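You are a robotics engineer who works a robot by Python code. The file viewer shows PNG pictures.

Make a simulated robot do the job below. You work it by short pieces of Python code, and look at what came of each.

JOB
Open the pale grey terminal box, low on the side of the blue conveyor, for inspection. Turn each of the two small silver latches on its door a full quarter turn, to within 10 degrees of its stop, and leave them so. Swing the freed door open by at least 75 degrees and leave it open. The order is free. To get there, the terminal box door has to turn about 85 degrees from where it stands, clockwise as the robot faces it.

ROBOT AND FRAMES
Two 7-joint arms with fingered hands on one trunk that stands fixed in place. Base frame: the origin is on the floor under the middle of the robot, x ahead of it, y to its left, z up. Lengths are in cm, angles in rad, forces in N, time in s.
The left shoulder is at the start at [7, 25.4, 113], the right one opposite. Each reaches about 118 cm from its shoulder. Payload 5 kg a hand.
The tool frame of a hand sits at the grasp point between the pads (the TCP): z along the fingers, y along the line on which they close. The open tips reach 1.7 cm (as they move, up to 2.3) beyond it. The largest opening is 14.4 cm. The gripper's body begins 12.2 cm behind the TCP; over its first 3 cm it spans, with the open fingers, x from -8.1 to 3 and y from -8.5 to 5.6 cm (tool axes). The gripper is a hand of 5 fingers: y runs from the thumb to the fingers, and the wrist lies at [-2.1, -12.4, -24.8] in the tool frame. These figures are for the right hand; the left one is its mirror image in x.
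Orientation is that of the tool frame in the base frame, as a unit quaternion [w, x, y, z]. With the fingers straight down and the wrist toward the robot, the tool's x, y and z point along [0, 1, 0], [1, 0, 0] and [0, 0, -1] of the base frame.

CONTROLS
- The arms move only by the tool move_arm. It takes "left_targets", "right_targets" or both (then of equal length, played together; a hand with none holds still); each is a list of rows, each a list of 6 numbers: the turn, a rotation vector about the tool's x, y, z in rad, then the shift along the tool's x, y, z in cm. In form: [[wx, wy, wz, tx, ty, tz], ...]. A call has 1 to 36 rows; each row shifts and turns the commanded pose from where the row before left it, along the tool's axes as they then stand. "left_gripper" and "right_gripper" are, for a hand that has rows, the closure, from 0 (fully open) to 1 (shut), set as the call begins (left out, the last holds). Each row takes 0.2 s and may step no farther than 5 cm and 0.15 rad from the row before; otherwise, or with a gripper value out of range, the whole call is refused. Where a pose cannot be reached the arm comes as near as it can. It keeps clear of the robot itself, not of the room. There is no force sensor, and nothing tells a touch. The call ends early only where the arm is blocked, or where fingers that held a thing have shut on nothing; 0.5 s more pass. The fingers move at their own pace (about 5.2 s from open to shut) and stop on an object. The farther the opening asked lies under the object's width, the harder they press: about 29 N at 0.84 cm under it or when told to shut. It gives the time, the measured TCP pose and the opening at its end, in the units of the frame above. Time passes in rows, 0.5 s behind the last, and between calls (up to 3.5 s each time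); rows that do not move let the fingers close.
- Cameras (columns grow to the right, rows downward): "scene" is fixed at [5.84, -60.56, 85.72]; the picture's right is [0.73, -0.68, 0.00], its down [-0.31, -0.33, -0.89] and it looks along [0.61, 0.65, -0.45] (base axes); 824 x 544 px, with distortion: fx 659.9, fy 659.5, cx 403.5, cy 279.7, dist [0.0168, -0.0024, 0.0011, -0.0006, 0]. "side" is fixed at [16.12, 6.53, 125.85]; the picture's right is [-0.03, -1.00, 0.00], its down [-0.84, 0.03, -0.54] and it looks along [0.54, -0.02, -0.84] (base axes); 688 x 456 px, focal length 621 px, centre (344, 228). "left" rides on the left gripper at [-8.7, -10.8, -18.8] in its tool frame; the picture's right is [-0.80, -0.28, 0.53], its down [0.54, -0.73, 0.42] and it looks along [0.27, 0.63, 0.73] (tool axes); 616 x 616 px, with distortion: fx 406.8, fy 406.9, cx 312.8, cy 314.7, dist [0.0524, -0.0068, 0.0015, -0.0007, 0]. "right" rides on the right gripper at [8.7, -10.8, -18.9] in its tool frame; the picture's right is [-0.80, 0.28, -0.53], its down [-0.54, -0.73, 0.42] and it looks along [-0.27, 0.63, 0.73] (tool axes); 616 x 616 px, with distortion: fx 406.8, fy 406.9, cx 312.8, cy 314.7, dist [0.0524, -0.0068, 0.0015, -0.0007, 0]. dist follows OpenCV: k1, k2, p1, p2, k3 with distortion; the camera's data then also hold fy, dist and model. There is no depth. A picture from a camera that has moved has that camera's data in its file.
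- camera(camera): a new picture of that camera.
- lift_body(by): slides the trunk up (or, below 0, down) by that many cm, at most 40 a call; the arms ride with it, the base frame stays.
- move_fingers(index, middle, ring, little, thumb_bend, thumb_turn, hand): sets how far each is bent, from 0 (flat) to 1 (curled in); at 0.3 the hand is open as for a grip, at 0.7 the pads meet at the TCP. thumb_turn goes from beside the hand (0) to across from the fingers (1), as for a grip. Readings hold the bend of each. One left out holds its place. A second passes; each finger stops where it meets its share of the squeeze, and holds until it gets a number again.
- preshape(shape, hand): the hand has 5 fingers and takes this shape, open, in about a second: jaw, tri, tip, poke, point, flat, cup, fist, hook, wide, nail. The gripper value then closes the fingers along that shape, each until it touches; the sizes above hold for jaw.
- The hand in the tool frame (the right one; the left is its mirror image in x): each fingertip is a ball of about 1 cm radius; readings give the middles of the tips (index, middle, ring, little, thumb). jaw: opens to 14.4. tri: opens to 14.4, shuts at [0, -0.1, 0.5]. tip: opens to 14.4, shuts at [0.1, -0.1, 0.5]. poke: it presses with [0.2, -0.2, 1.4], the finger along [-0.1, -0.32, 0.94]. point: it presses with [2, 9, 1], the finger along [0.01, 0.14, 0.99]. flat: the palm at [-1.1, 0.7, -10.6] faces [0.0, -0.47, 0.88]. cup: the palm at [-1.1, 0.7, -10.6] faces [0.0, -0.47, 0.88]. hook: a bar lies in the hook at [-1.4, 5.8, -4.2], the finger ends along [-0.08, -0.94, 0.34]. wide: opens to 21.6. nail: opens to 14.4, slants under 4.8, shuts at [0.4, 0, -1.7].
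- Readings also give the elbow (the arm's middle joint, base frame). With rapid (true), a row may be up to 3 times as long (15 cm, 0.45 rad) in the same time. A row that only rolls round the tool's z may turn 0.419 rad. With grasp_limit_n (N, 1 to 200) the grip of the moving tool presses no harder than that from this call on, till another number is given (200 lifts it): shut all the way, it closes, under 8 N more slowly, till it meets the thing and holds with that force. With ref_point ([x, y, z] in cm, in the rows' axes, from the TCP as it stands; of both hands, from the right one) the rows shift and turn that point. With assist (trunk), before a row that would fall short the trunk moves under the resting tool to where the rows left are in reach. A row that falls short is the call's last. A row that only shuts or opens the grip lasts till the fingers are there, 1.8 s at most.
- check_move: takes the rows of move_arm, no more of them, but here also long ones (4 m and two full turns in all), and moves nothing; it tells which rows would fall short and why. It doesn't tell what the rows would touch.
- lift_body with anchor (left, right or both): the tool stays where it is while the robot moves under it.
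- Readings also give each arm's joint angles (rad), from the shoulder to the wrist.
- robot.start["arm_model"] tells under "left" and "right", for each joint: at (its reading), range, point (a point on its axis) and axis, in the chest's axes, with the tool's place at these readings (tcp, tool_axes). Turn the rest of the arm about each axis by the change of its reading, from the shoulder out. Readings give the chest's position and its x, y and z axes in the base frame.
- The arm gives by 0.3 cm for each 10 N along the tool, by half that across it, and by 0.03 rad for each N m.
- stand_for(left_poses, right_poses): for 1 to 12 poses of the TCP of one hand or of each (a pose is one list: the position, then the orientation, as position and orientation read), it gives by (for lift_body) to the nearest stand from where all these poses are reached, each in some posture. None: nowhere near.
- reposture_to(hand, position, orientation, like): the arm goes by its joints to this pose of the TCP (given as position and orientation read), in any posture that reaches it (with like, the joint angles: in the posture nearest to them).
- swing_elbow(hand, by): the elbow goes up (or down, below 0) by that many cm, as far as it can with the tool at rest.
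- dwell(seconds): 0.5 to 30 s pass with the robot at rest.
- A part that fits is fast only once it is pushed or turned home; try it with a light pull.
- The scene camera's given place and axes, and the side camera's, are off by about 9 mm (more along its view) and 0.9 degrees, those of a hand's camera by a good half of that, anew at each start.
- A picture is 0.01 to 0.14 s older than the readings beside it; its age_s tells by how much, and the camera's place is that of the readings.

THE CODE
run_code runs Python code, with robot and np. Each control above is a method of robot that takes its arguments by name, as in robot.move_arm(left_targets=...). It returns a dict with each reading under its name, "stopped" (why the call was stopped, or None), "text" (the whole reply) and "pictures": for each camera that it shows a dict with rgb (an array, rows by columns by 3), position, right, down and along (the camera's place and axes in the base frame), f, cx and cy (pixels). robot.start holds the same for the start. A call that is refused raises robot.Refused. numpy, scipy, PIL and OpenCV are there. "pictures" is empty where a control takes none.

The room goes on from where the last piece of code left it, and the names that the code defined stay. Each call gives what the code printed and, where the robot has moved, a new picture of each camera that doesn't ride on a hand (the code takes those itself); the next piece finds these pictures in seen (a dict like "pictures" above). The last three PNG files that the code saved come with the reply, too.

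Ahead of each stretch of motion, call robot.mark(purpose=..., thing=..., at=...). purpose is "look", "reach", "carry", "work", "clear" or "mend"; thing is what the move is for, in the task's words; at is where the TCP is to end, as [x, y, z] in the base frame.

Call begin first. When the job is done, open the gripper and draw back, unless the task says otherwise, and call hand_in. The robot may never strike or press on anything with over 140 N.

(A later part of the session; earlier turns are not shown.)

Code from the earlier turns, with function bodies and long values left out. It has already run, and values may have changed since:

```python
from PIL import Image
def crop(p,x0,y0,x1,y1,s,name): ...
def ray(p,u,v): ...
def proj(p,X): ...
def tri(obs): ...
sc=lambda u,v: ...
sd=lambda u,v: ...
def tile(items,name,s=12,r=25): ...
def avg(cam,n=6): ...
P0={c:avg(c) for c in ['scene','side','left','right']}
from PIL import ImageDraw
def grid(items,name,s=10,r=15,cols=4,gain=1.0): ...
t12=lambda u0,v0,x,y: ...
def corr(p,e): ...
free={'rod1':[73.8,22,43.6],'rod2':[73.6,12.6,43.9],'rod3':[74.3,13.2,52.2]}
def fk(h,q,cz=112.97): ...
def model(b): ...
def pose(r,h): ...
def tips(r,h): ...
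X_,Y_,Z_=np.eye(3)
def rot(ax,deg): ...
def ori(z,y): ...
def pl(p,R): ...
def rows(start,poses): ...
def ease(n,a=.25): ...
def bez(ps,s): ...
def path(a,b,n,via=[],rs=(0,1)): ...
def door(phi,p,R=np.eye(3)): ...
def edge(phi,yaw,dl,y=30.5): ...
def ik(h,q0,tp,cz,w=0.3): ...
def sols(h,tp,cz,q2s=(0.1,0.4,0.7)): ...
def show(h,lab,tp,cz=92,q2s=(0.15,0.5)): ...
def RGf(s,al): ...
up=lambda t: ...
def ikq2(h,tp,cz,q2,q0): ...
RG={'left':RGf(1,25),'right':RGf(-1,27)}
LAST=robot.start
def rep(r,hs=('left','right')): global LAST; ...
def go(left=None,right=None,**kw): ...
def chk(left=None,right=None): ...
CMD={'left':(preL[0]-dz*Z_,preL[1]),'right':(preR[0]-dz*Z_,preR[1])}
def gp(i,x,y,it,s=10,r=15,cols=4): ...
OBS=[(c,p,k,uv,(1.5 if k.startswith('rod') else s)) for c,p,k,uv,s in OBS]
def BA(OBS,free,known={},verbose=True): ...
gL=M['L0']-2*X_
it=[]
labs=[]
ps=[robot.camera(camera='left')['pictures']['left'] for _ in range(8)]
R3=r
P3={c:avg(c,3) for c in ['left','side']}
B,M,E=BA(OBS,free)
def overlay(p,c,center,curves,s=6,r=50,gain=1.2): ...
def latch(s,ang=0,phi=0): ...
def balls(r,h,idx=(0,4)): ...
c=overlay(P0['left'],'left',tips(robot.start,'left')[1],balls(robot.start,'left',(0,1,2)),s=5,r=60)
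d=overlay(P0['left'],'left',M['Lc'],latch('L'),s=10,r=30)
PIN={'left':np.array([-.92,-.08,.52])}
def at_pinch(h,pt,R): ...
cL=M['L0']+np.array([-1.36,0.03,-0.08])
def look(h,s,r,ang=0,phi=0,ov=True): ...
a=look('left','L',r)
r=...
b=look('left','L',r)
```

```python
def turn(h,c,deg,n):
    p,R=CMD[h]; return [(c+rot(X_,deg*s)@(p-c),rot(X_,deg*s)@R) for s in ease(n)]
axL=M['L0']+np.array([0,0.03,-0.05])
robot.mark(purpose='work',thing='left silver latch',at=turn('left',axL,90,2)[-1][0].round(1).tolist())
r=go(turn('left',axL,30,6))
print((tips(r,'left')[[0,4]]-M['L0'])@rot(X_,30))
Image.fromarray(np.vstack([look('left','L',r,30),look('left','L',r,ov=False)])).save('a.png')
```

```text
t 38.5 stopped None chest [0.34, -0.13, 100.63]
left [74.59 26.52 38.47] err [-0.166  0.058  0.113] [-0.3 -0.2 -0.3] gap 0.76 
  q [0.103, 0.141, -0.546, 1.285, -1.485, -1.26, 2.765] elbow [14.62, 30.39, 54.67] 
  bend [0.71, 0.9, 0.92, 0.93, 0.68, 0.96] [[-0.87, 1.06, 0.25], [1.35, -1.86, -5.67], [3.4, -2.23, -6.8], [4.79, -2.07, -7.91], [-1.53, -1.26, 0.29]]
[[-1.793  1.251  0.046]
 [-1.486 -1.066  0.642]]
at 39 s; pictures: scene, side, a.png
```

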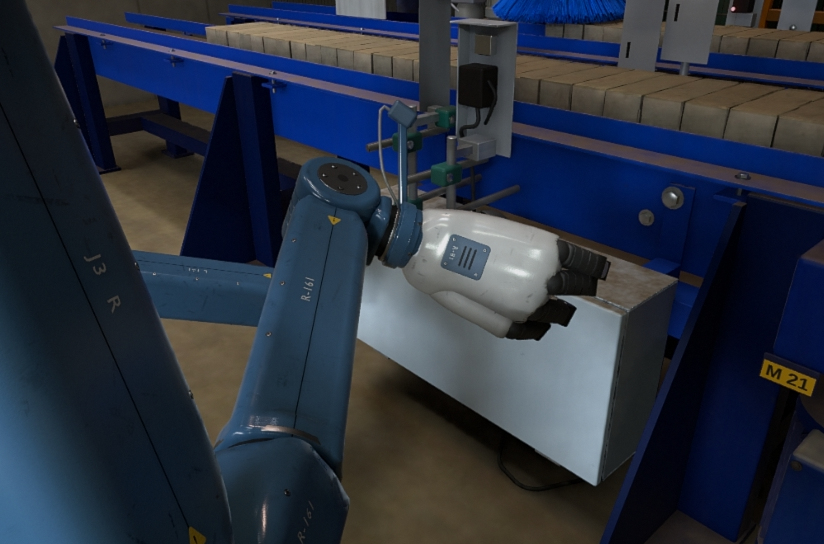

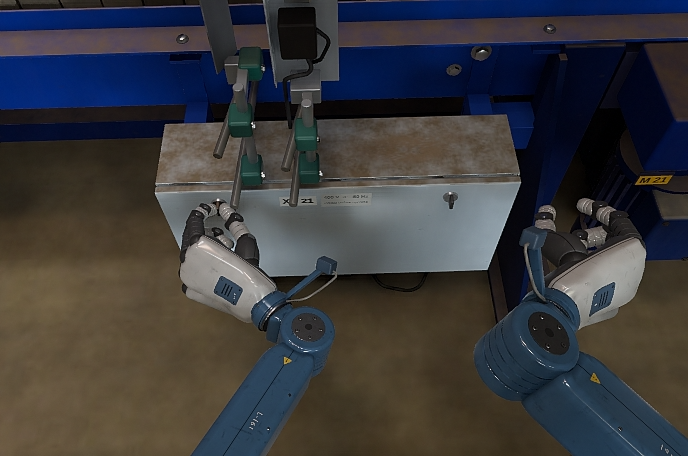

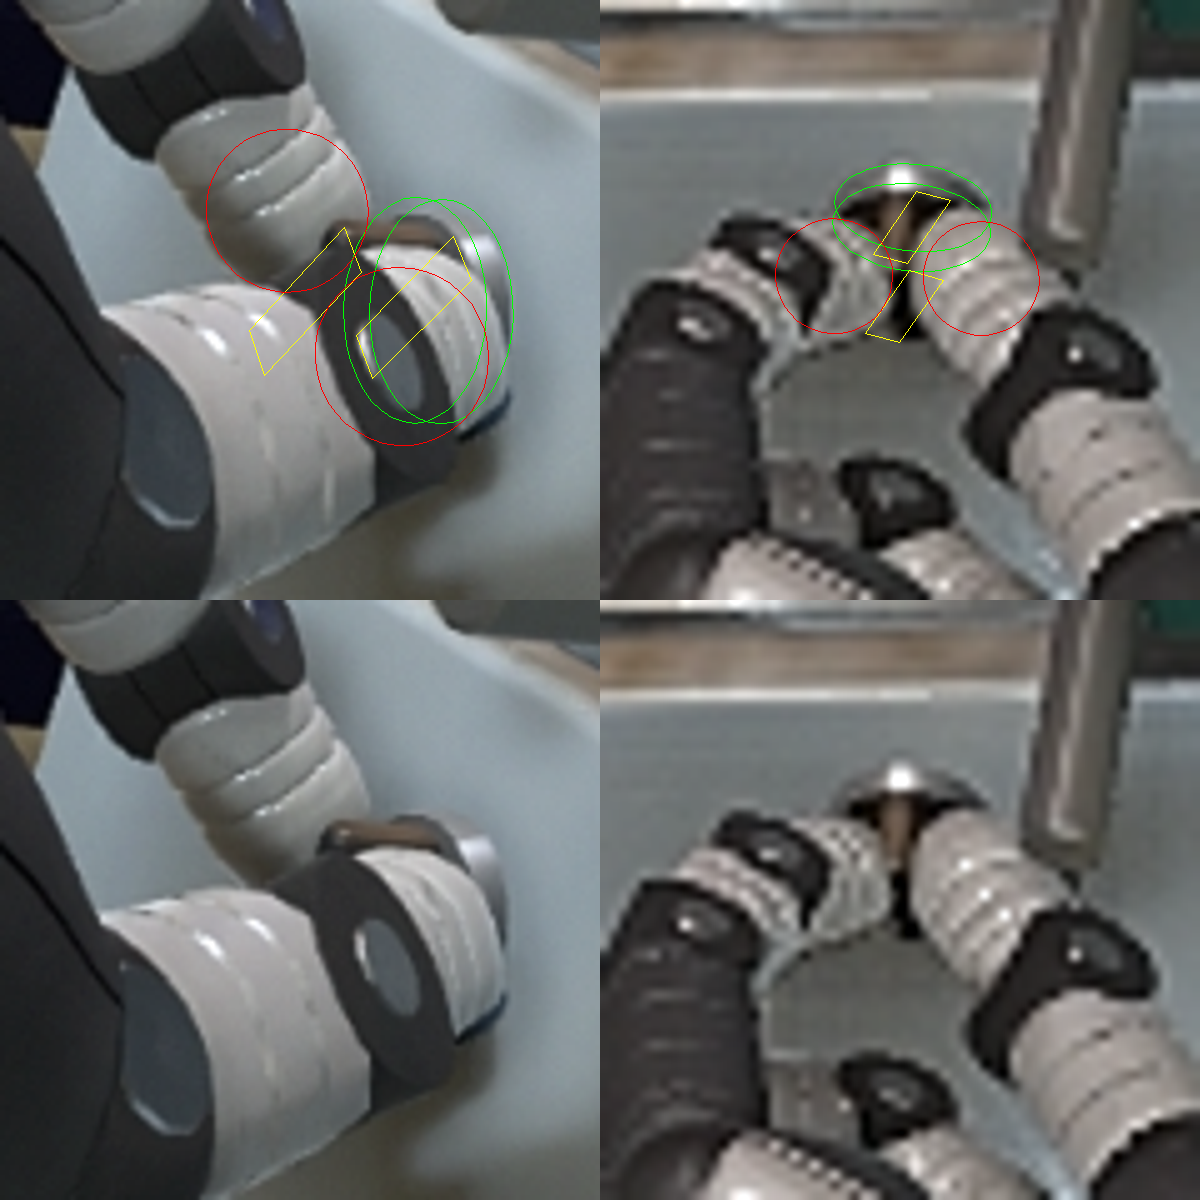

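```python
PIN['left']=np.array([-.62,-.08,.33])
cL=M['L0']+np.array([-1.36,0.0,-0.08])
tp=at_pinch('left',cL,CMD['left'][1])
robot.mark(purpose='mend',thing='left silver latch',at=tp[0].round(1).tolist())
r=robot.move_fingers(hand='left',index=0.65,thumb_bend=0.62,thumb_turn=1.0); rep(r,['left'])
a=look('left','L',r,0)
r=go(path(CMD['left'],tp,2)); print((tips(r,'left')[[0,4]]-M['L0'])@rot(X_,30))
Image.fromarray(np.vstack([a,look('left','L',r,ov=False)])).save('a.png')
```

```text
t 40.5 stopped None chest [0.35, -0.15, 100.63]
left [74.81 26.46 38.61] err [ 0.054 -0.002  0.253] [-0.1 -0.2 -0.1] gap 3.01 
  q [0.106, 0.138, -0.546, 1.279, -1.489, -1.264, 2.765] elbow [15.06, 29.92, 54.36] 
  bend [0.65, 0.9, 0.92, 0.93, 0.62, 1.0] [[-0.77, 1.82, 0.51], [1.35, -1.86, -5.67], [3.4, -2.23, -6.8], [4.79, -2.07, -7.91], [-0.04, -2.57, 0.4]]
t 41.8 stopped None chest [0.33, -0.14, 100.63]
left [74.94 26.44 38.6 ] err [-0.115  0.119  0.082] [-0.3 -0.1  0.1] gap 3.01 
  q [0.11, 0.136, -0.545, 1.278, -1.487, -1.265, 2.759] elbow [15.21, 30.04, 54.57] 
  bend [0.66, 0.9, 0.92, 0.93, 0.63, 1.0] [[-0.85, 1.81, 0.54], [1.35, -1.86, -5.67], [3.4, -2.23, -6.8], [4.79, -2.07, -7.91], [0.02, -2.6, 0.5]]
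[[-1.192  1.999  0.054]
 [-1.585 -2.416 -0.698]]
at 42 s; pictures: scene, side, a.png
```

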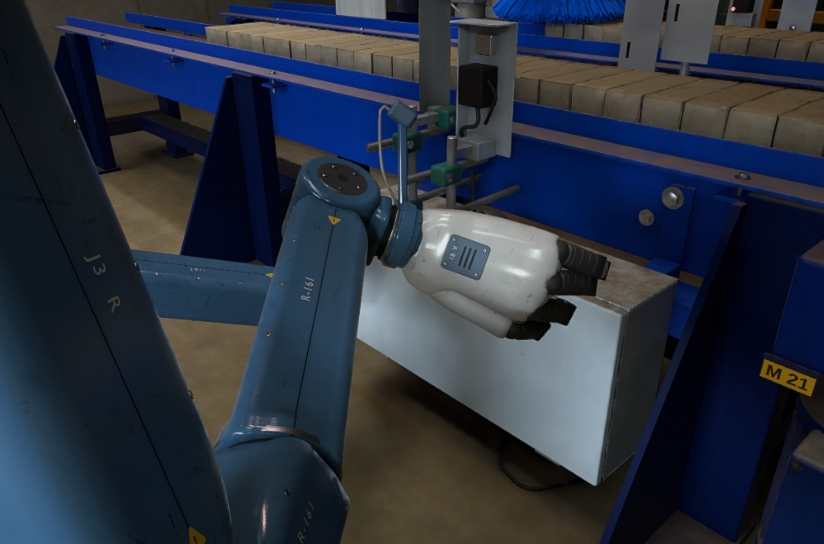

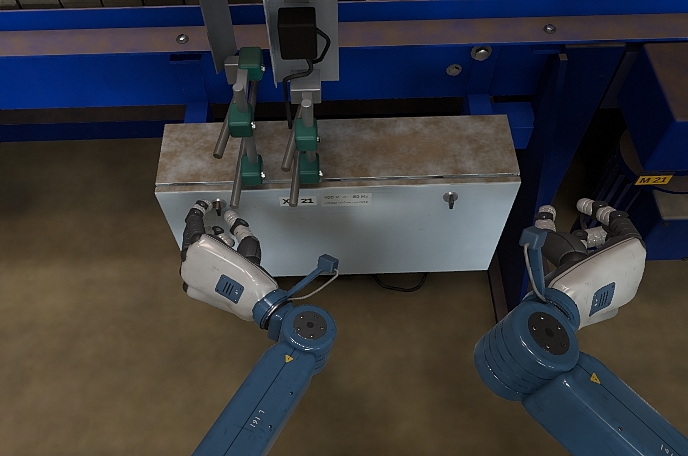

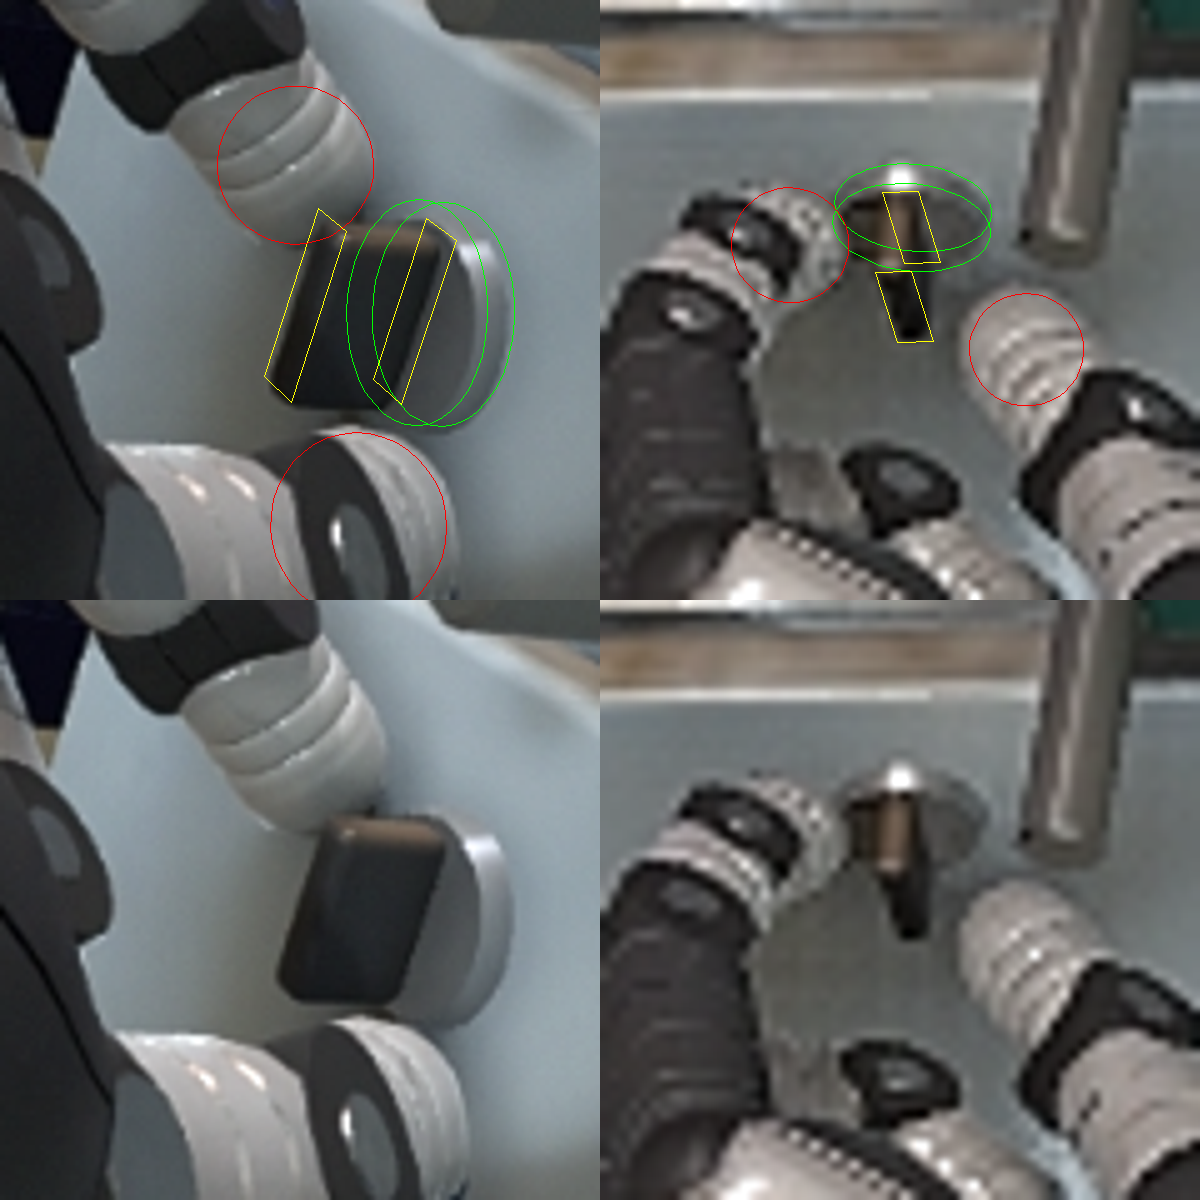

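```python
robot.mark(purpose='work',thing='left silver latch',at=CMD['left'][0].round(1).tolist())
r=robot.move_fingers(hand='left',index=0.76,thumb_bend=0.76); rep(r,['left'])
print((tips(r,'left')[[0,4]]-M['L0'])@rot(X_,30))
a=look('left','L',r,0)
r=robot.dwell(seconds=0.5); rep(r,['left'])
Image.fromarray(np.vstack([a,look('left','L',r,ov=False)])).save('a.png')
```

```text
t 43.3 stopped None chest [0.37, -0.16, 100.62]
left [74.8  26.11 38.44] err [-0.255 -0.211 -0.078] [-0.6 -0.   0. ] gap 1.38 
  q [0.108, 0.131, -0.545, 1.278, -1.485, -1.265, 2.763] elbow [15.01, 29.8, 54.73] 
  bend [0.68, 0.9, 0.92, 0.93, 0.68, 1.0] [[-0.97, 1.56, 0.49], [1.35, -1.86, -5.67], [3.4, -2.23, -6.8], [4.79, -2.07, -7.91], [-0.27, -1.19, 0.31]]
[[-1.323  1.386  0.201]
 [-1.78  -1.37  -0.327]]
t 44.3 stopped None chest [0.37, -0.16, 100.63]
left [74.81 26.11 38.45] err [-0.245 -0.211 -0.068] [-0.8 -0.2  0. ] gap 1.38 
  q [0.108, 0.131, -0.545, 1.278, -1.484, -1.265, 2.765] elbow [15.01, 29.8, 54.73] 
  bend [0.68, 0.9, 0.92, 0.93, 0.68, 1.0] [[-0.97, 1.56, 0.49], [1.35, -1.86, -5.67], [3.4, -2.23, -6.8], [4.79, -2.07, -7.91], [-0.22, -1.28, 0.3]]
at 45 s; pictures: scene, side, a.png
```

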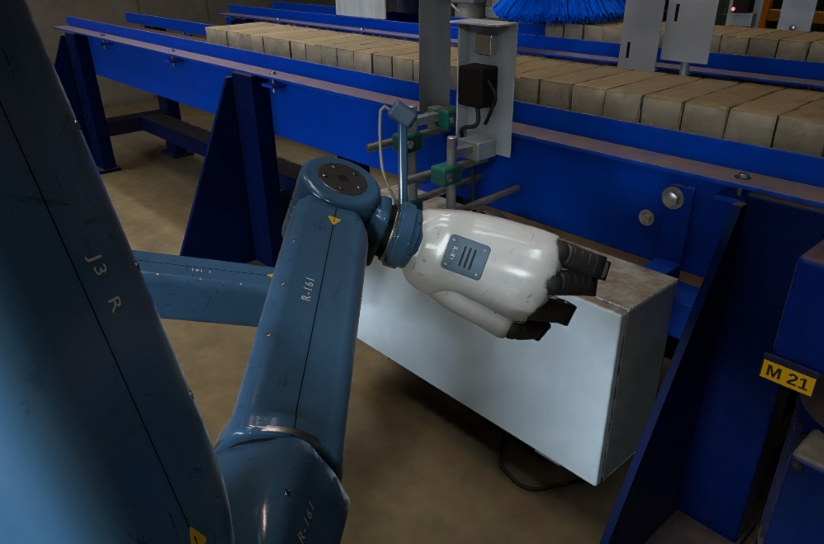

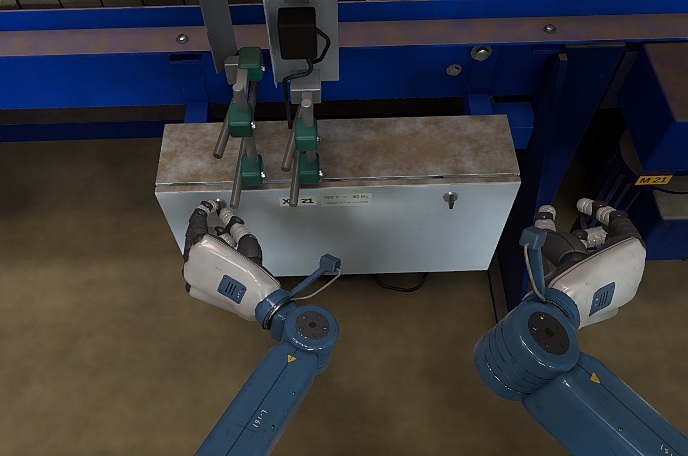

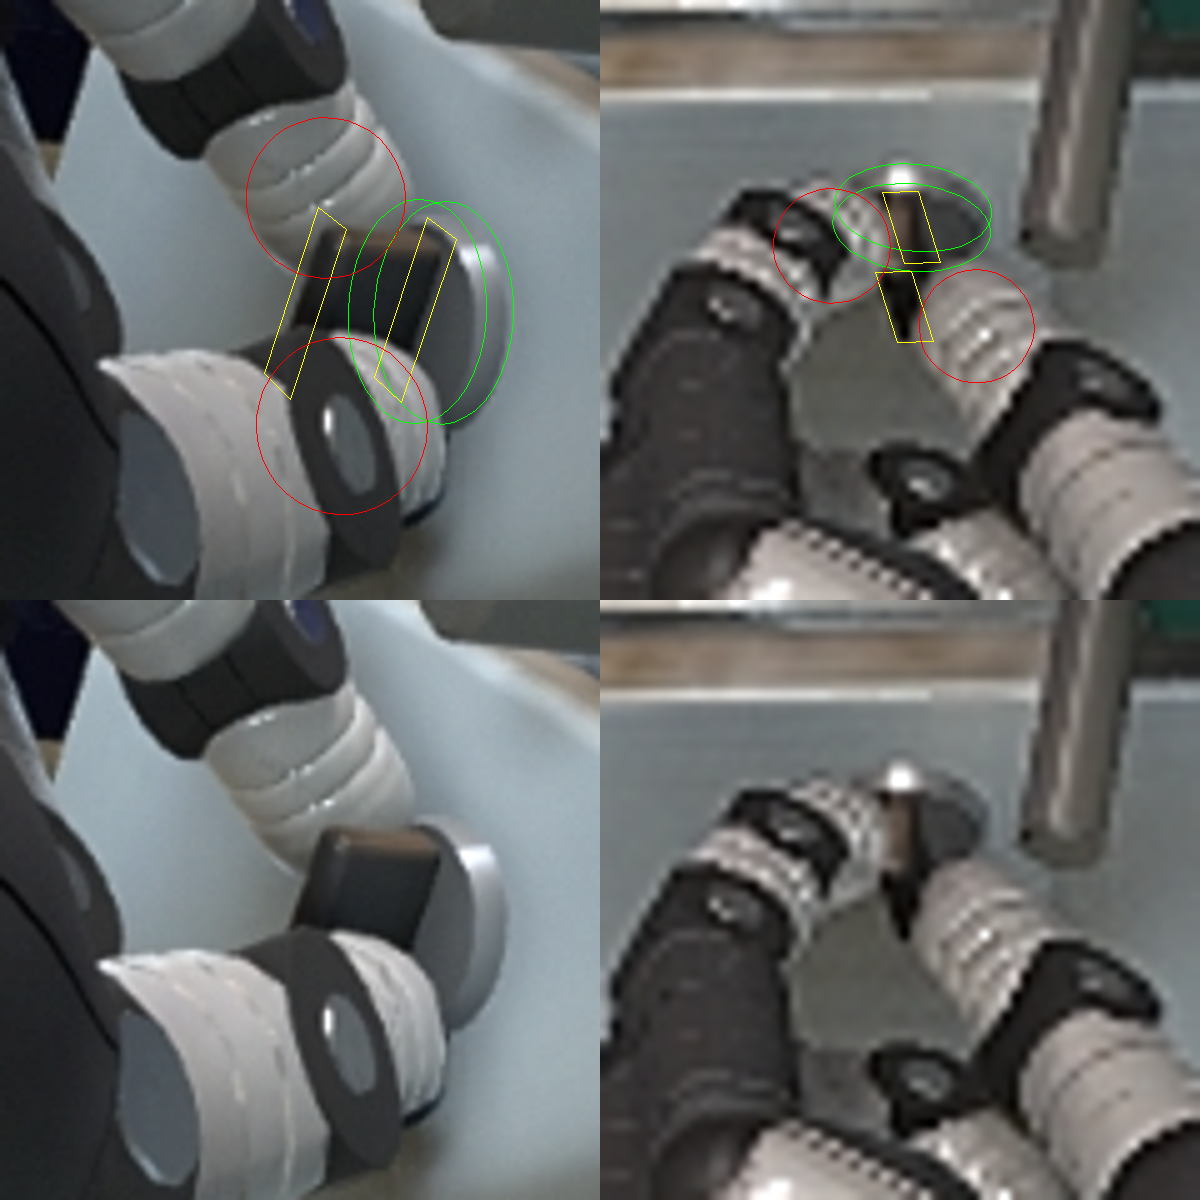

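```python
for al_ in (15,20,25):
    for q2 in (0.0,0.15):
        q=np.array(LAST['left_joint angles']); o=[]
        for tp in [(gL,rot(X_,a)@RGf(1,al_)) for a in (0,-20,-50,-80,-110,-130)]:
            q,c=ikq2('left',tp,100.6,q2,q); o.append(q[4:].round(2).tolist())
        print('L',al_,q2,o)
    chk([at_pinch('left',cL,rot(X_,a)@RGf(1,al_)) for a in (0,-20,-50,-80,-110,-130)])
```

```text
L 15 0.0 [[-1.44, -0.91, 3.02], [-1.07, -0.82, 2.97], [-0.45, -0.75, 2.82], [0.22, -0.74, 2.64], [0.86, -0.81, 2.49], [1.23, -0.89, 2.43]]
L 15 0.15 [[-1.27, -1.07, 3.07], [-0.98, -0.97, 3.08], [-0.46, -0.82, 3.03], [0.18, -0.71, 2.88], [0.89, -0.68, 2.64], [1.35, -0.73, 2.49]]
left_targets 6 max turn 0.551 max step 0.29
left hand would fall short: row 1 (row 1: joint 7 at its end (1 is at the shoulder); short by 0.0 cm and 0.052 rad; another posture of the arm reaches the last pose; with assist the robot looks for a place from which the rows are in reach)
left fingertips at the last pose, as now bent (base frame): [[75.9, 25.2, 37.5], [69.4, 27.0, 40.6], [67.8, 25.8, 41.9], [66.3, 24.9, 42.5], [75.5, 26.4, 40.1]]
L 20 0.0 [[-1.31, -0.93, 2.86], [-0.94, -0.85, 2.79], [-0.31, -0.79, 2.64], [0.35, -0.8, 2.47], [0.96, -0.88, 2.34], [1.31, -0.96, 2.28]]
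L 20 0.15 [[-1.17, -1.09, 2.92], [-0.86, -0.98, 2.92], [-0.32, -0.84, 2.85], [0.33, -0.75, 2.69], [1.03, -0.74, 2.46], [1.47, -0.8, 2.32]]
left_targets 6 max turn 0.531 max step 0.25
every row is in reach
left fingertips at the last pose, as now bent (base frame): [[75.9, 25.2, 37.5], [69.4, 27.4, 40.2], [67.7, 26.3, 41.5], [66.1, 25.6, 42.0], [75.5, 26.5, 40.1]]
L 25 0.0 [[-1.2, -0.96, 2.7], [-0.82, -0.9, 2.63], [-0.19, -0.85, 2.48], [0.46, -0.87, 2.32], [1.04, -0.96, 2.2], [1.37, -1.05, 2.15]]
L 25 0.15 [[-1.07, -1.12, 2.78], [-0.75, -1.02, 2.77], [-0.19, -0.88, 2.69], [0.46, -0.8, 2.52], [1.14, -0.81, 2.3], [1.55, -0.88, 2.17]]
left_targets 6 max turn 0.524 max step 0.22
every row is in reach
left fingertips at the last pose, as now bent (base frame): [[76.0, 25.2, 37.5], [69.5, 27.8, 39.9], [67.6, 26.9, 41.0], [65.9, 26.2, 41.4], [75.4, 26.5, 40.1]]
at 47 s; pictures: scene, side
```

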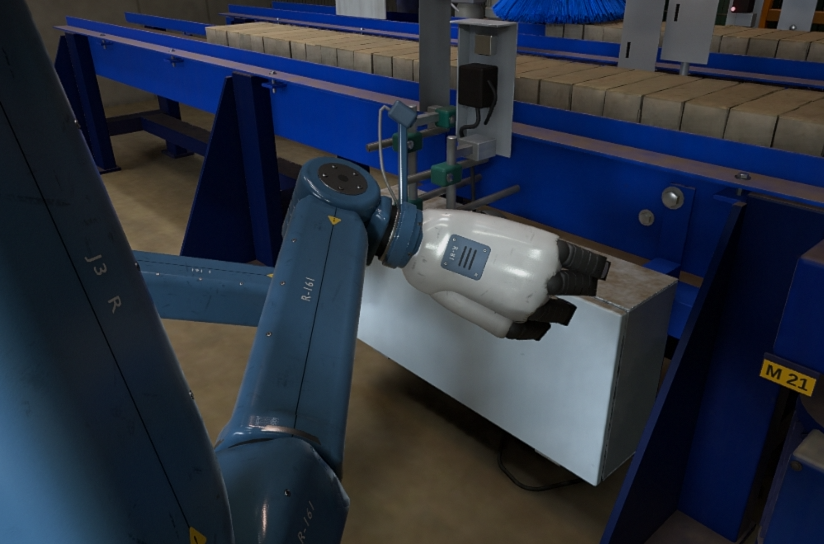

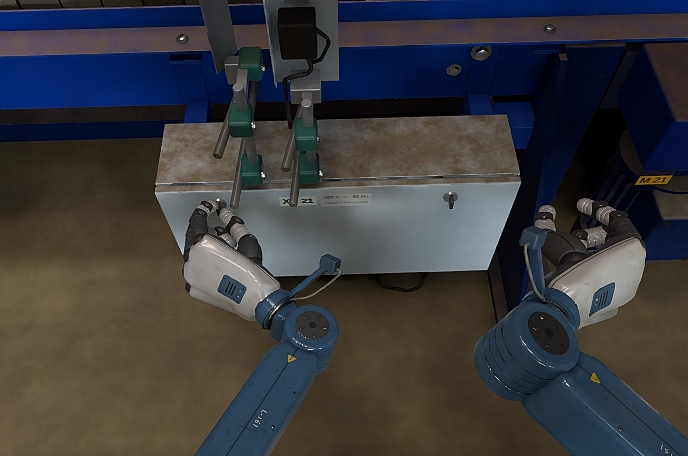

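```python
PIN['left']=np.array([-1.18,-.08,.35])
cL=M['L0']+np.array([-1.33,0.0,-0.08])
RG['left']=RGf(1,22)
tp=at_pinch('left',cL,rot(X_,-22)@RG['left'])
robot.mark(purpose='mend',thing='left silver latch',at=tp[0].round(1).tolist())
r=robot.move_fingers(hand='left',index=0.625,thumb_bend=0.63,thumb_turn=0.94); rep(r,['left'])
c0=CMD['left'][0]+CMD['left'][1]@PIN['left']
pp=[at_pinch('left',p,R) for p,R in path((c0,CMD['left'][1]),(cL,tp[1]),9,via=[cL-.3*X_])]
r=go(pp); print((tips(r,'left')[[0,4]]-M['L0'])@rot(X_,-22))
a=look('left','L',r,0)
robot.mark(purpose='work',thing='left silver latch',at=tp[0].round(1).tolist())
r=robot.move_fingers(hand='left',index=0.76,thumb_bend=0.76); rep(r,['left'])
print((tips(r,'left')[[0,4]]-M['L0'])@rot(X_,-22))
Image.fromarray(np.vstack([a,look('left','L',r,ov=False)])).save('a.png')
```

```text
t 48.7 stopped None chest [0.27, -0.06, 100.61]
left [74.55 26.12 38.62] err [-0.505 -0.201  0.102] [-0.3 -0.  -0.7] gap 3.5 
  q [0.101, 0.143, -0.55, 1.292, -1.487, -1.255, 2.758] elbow [14.82, 30.27, 54.73] 
  bend [0.62, 0.9, 0.92, 0.93, 0.63, 0.96] [[-0.96, 2.53, 0.33], [1.35, -1.86, -5.67], [3.4, -2.23, -6.8], [4.79, -2.07, -7.91], [-1.56, -2.49, 0.36]]
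t 51.0 stopped None chest [0.32, -0.03, 100.65]
left [74.68 25.76 38.02] err [-0.199  0.006  0.099] [ 0.1 -0.2 -0.1] gap 3.36 
  q [-0.014, 0.133, -0.325, 1.6, -0.819, -0.956, 2.873] elbow [9.45, 30.49, 54.24] 
  bend [0.62, 0.9, 0.92, 0.93, 0.64, 0.96] [[-1.08, 2.5, 0.34], [1.35, -1.86, -5.67], [3.4, -2.23, -6.8], [4.79, -2.07, -7.91], [-1.28, -2.36, 0.44]]
[[-1.57   2.575 -0.063]
 [-1.418 -2.286  0.075]]
t 52.6 stopped None chest [0.29, -0.04, 100.65]
left [74.69 25.81 37.98] err [-0.189  0.056  0.059] [ 0.2 -0.4 -0.2] gap 0.97 
  q [-0.014, 0.133, -0.325, 1.6, -0.822, -0.956, 2.875] elbow [9.45, 30.49, 54.24] 
  bend [0.71, 0.9, 0.92, 0.93, 0.68, 0.96] [[-1.02, 1.08, 0.03], [1.35, -1.86, -5.67], [3.4, -2.23, -6.8], [4.79, -2.07, -7.91], [-1.51, -1.31, 0.44]]
[[-1.876  1.215 -0.021]
 [-1.327 -1.179  0.275]]
at 53 s; pictures: scene, side, a.png
```

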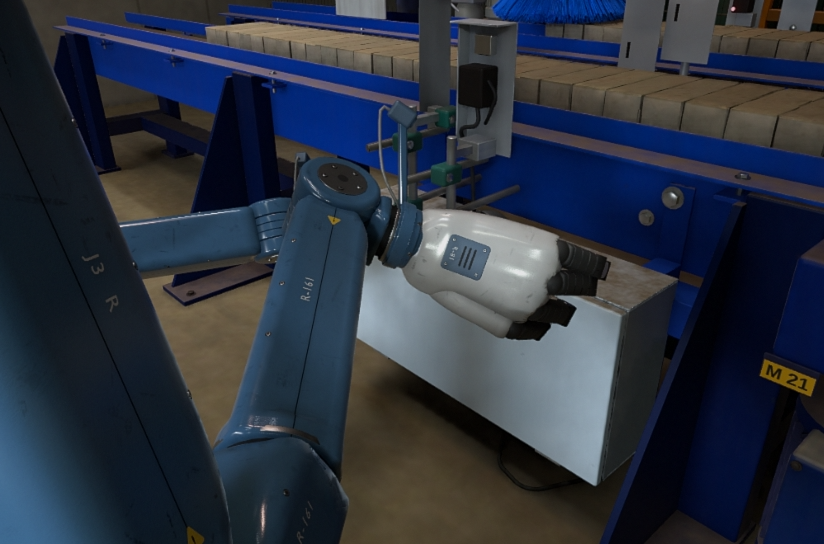

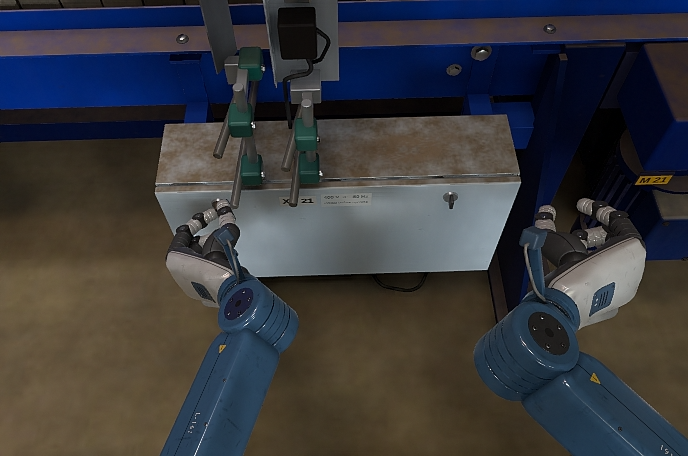

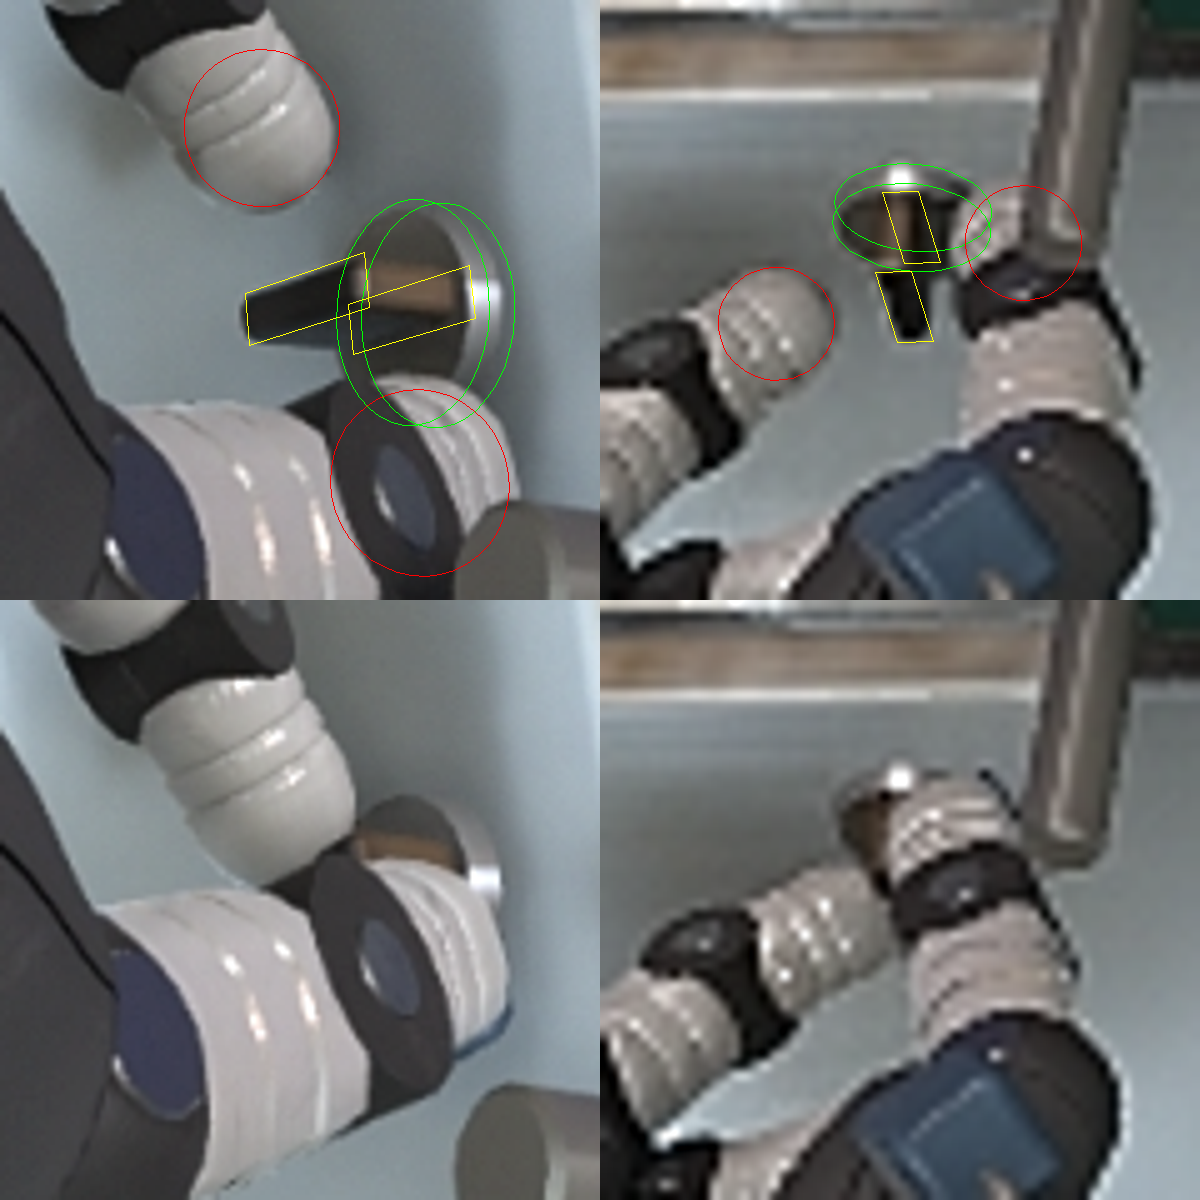

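```python
axL=M['L0']+np.array([0,0.0,-0.08])
pp=turn('left',axL,-80,14)
robot.mark(purpose='work',thing='left silver latch',at=pp[-1][0].round(1).tolist())
r=go(pp)
print((tips(r,'left')[[0,4]]-M['L0'])@rot(X_,-102))
Image.fromarray(np.vstack([look('left','L',r,-90),look('left','L',r,ov=False)])).save('a.png')
```

```text
t 56.2 stopped None chest [0.29, 0.08, 100.63]
left [74.61 25.24 38.9 ] err [-0.269  0.158 -0.066] [ 0.3 -0.1  0.1] gap 0.89 
  q [-0.061, 0.255, -0.063, 1.604, 0.883, -0.654, 2.595] elbow [7.59, 36.99, 55.24] 
  bend [0.72, 0.9, 0.92, 0.93, 0.68, 0.97] [[-0.92, 1.03, -0.16], [1.35, -1.86, -5.67], [3.4, -2.23, -6.8], [4.79, -2.07, -7.91], [-1.36, -1.24, 0.43]]
[[-2.17   1.215  0.141]
 [-1.461 -1.057  0.317]]
at 57 s; pictures: scene, side, a.png
```

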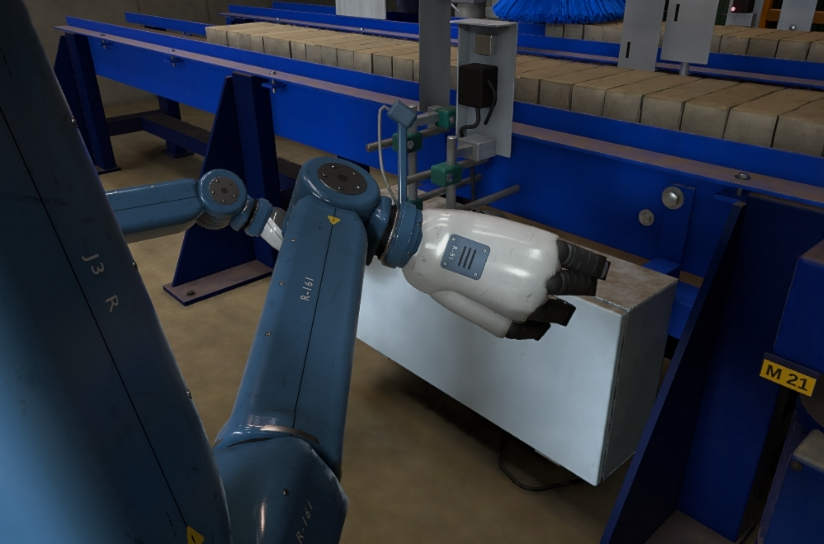

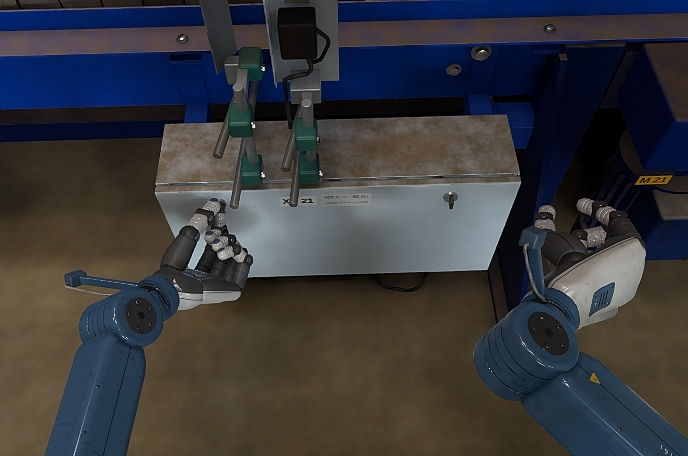

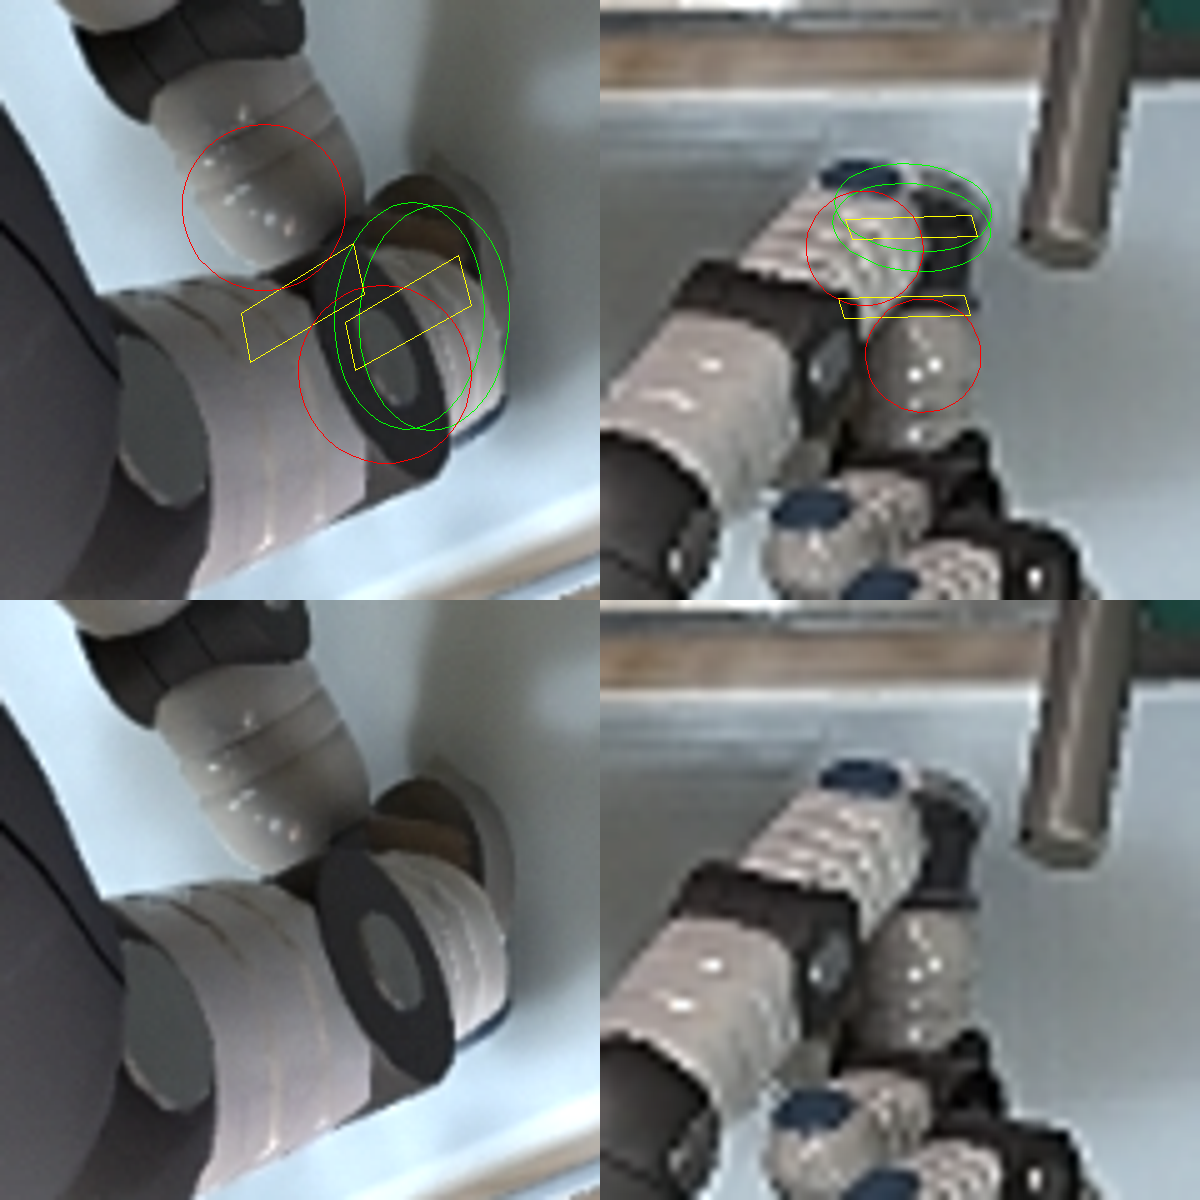

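```python
robot.mark(purpose='clear',thing='left silver latch',at=CMD['left'][0].round(1).tolist())
r=robot.move_fingers(hand='left',index=0.63,thumb_bend=0.61,thumb_turn=0.98); rep(r,['left'])
PIN['right']=np.array([1.05,-.08,.35])
cR=M['R0']+np.array([-1.36,0,-0.2])
gRp=at_pinch('right',cR,RG['right'])
stR=(gRp[0]-4*RG['right'][:,2],RG['right'])
pR=path(CMD['right'],stR,10,via=[gRp[0]-9*RG['right'][:,2]])
robot.mark(purpose='reach',thing='right silver latch',at=gRp[0].round(1).tolist())
r=robot.move_fingers(hand='right',index=0.63,middle=0.9,ring=0.92,little=0.93,thumb_bend=0.62,thumb_turn=0.97)
r=go(pR); rep(r,['left']); R4=r
P4={c:avg(c,3) for c in ['left','right','side']}
Image.fromarray(np.vstack([look('left','L',r,-90),look('left','L',r,ov=False)])).save('a.png')
Image.fromarray(np.hstack([P4['left']['rgb'],P4['right']['rgb']])).save('b.png')
it=[];labs=[]
for c,ks in (('right',['TR','backR','Rt','Rb','Rd']),('left',['TR','rod1','rod2','Ld','Rd','Rt','BR'])):
    for k in ks: it.append((P4[c],*proj(corr(P4[c],E[c]),M[k])[0])); labs.append((c,k))
grid(it,'c.png',cols=4,s=6,r=25); print(labs)
```

```text
t 59.0 stopped None chest [0.28, 0.08, 100.63]
left [74.76 25.03 39.11] err [-0.119 -0.052  0.144] [ 0.  -0.2  0.1] gap 3.66 
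  q [-0.059, 0.255, -0.065, 1.602, 0.89, -0.653, 2.592] elbow [7.79, 36.74, 55.38] 
  bend [0.62, 0.9, 0.92, 0.93, 0.62, 1.0] [[-0.83, 2.34, 0.58], [1.35, -1.86, -5.67], [3.4, -2.23, -6.8], [4.79, -2.07, -7.91], [-0.37, -2.8, 0.5]]
Traceback (most recent call last):
  File "code27", line 11, in <module>
    r=go(pR); rep(r,['left']); R4=r
  File "code12", line 17, in go
    r=robot.move_arm(**a,**kw)
Refused: row 1 steps farther than a row can; nothing moved
at 60 s; pictures: scene, side
```

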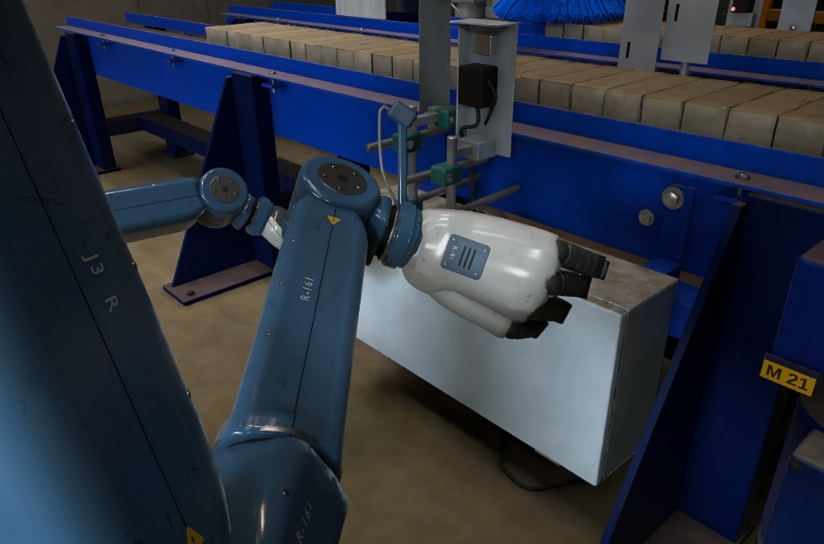

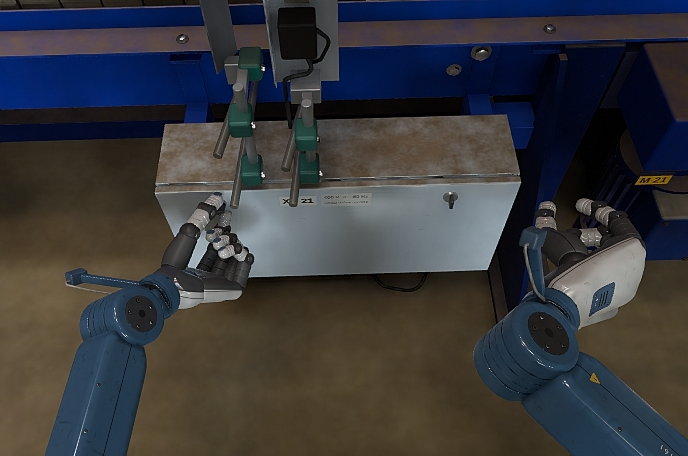

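```python
assert chk(right=pR)
r=go(right=pR); rep(r,['left']); R4=r
P4={c:avg(c,3) for c in ['left','right','side']}
Image.fromarray(np.vstack([look('left','L',r,-90),look('left','L',r,ov=False)])).save('a.png')
Image.fromarray(np.hstack([P4['left']['rgb'],P4['right']['rgb']])).save('b.png')
it=[];labs=[]
for c,ks in (('right',['TR','backR','Rt','Rb','Rd']),('left',['TR','rod1','rod2','Ld','Rd','Rt','BR'])):
    for k in ks: it.append((P4[c],*proj(corr(P4[c],E[c]),M[k])[0])); labs.append((c,k))
grid(it,'c.png',cols=4,s=6,r=25); print(labs)
```

```text
right_targets 10 max turn 0.0 max step 3.48
every row is in reach
right fingertips at the last pose, as now bent (base frame): [[72.1, -15.3, 40.5], [65.2, -11.1, 41.0], [63.4, -10.8, 40.1], [61.8, -11.0, 39.3], [71.9, -10.4, 40.3]]
t 63.7 stopped None chest [0.33, 0.11, 100.55]
right [ 71.21 -13.04  40.04] err [-0.085 -0.125  0.291] [0.  0.3 0.2] gap 3.44 
  q [0.152, 0.154, -0.789, 1.531, -0.983, -1.463, 2.843] elbow [16.53, -30.13, 54.89] 
  bend [0.63, 0.9, 0.92, 0.93, 0.63, 0.99] [[0.7, 2.4, 0.59], [-1.31, -1.98, -5.62], [-3.42, -2.32, -6.84], [-4.77, -2.13, -7.86], [0.62, -2.6, 0.55]]
t 63.7 stopped None chest [0.33, 0.11, 100.55]
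left [74.81 25.02 39.06] err [-0.069 -0.062  0.094] [-0.1 -0.1 -0. ] gap 3.56 
  q [-0.058, 0.255, -0.065, 1.6, 0.892, -0.653, 2.59] elbow [7.94, 37.05, 55.22] 
  bend [0.64, 0.9, 0.92, 0.93, 0.61, 1.0] [[-1.01, 2.13, 0.5], [1.35, -1.86, -5.67], [3.4, -2.23, -6.8], [4.79, -2.07, -7.91], [-0.37, -2.8, 0.5]]
[('right', 'TR'), ('right', 'backR'), ('right', 'Rt'), ('right', 'Rb'), ('right', 'Rd'), ('left', 'TR'), ('left', 'rod1'), ('left', 'rod2'), ('left', 'Ld'), ('left', 'Rd'), ('left', 'Rt'), ('left', 'BR')]
at 64 s; pictures: scene, side, a.png, b.png, c.png
```

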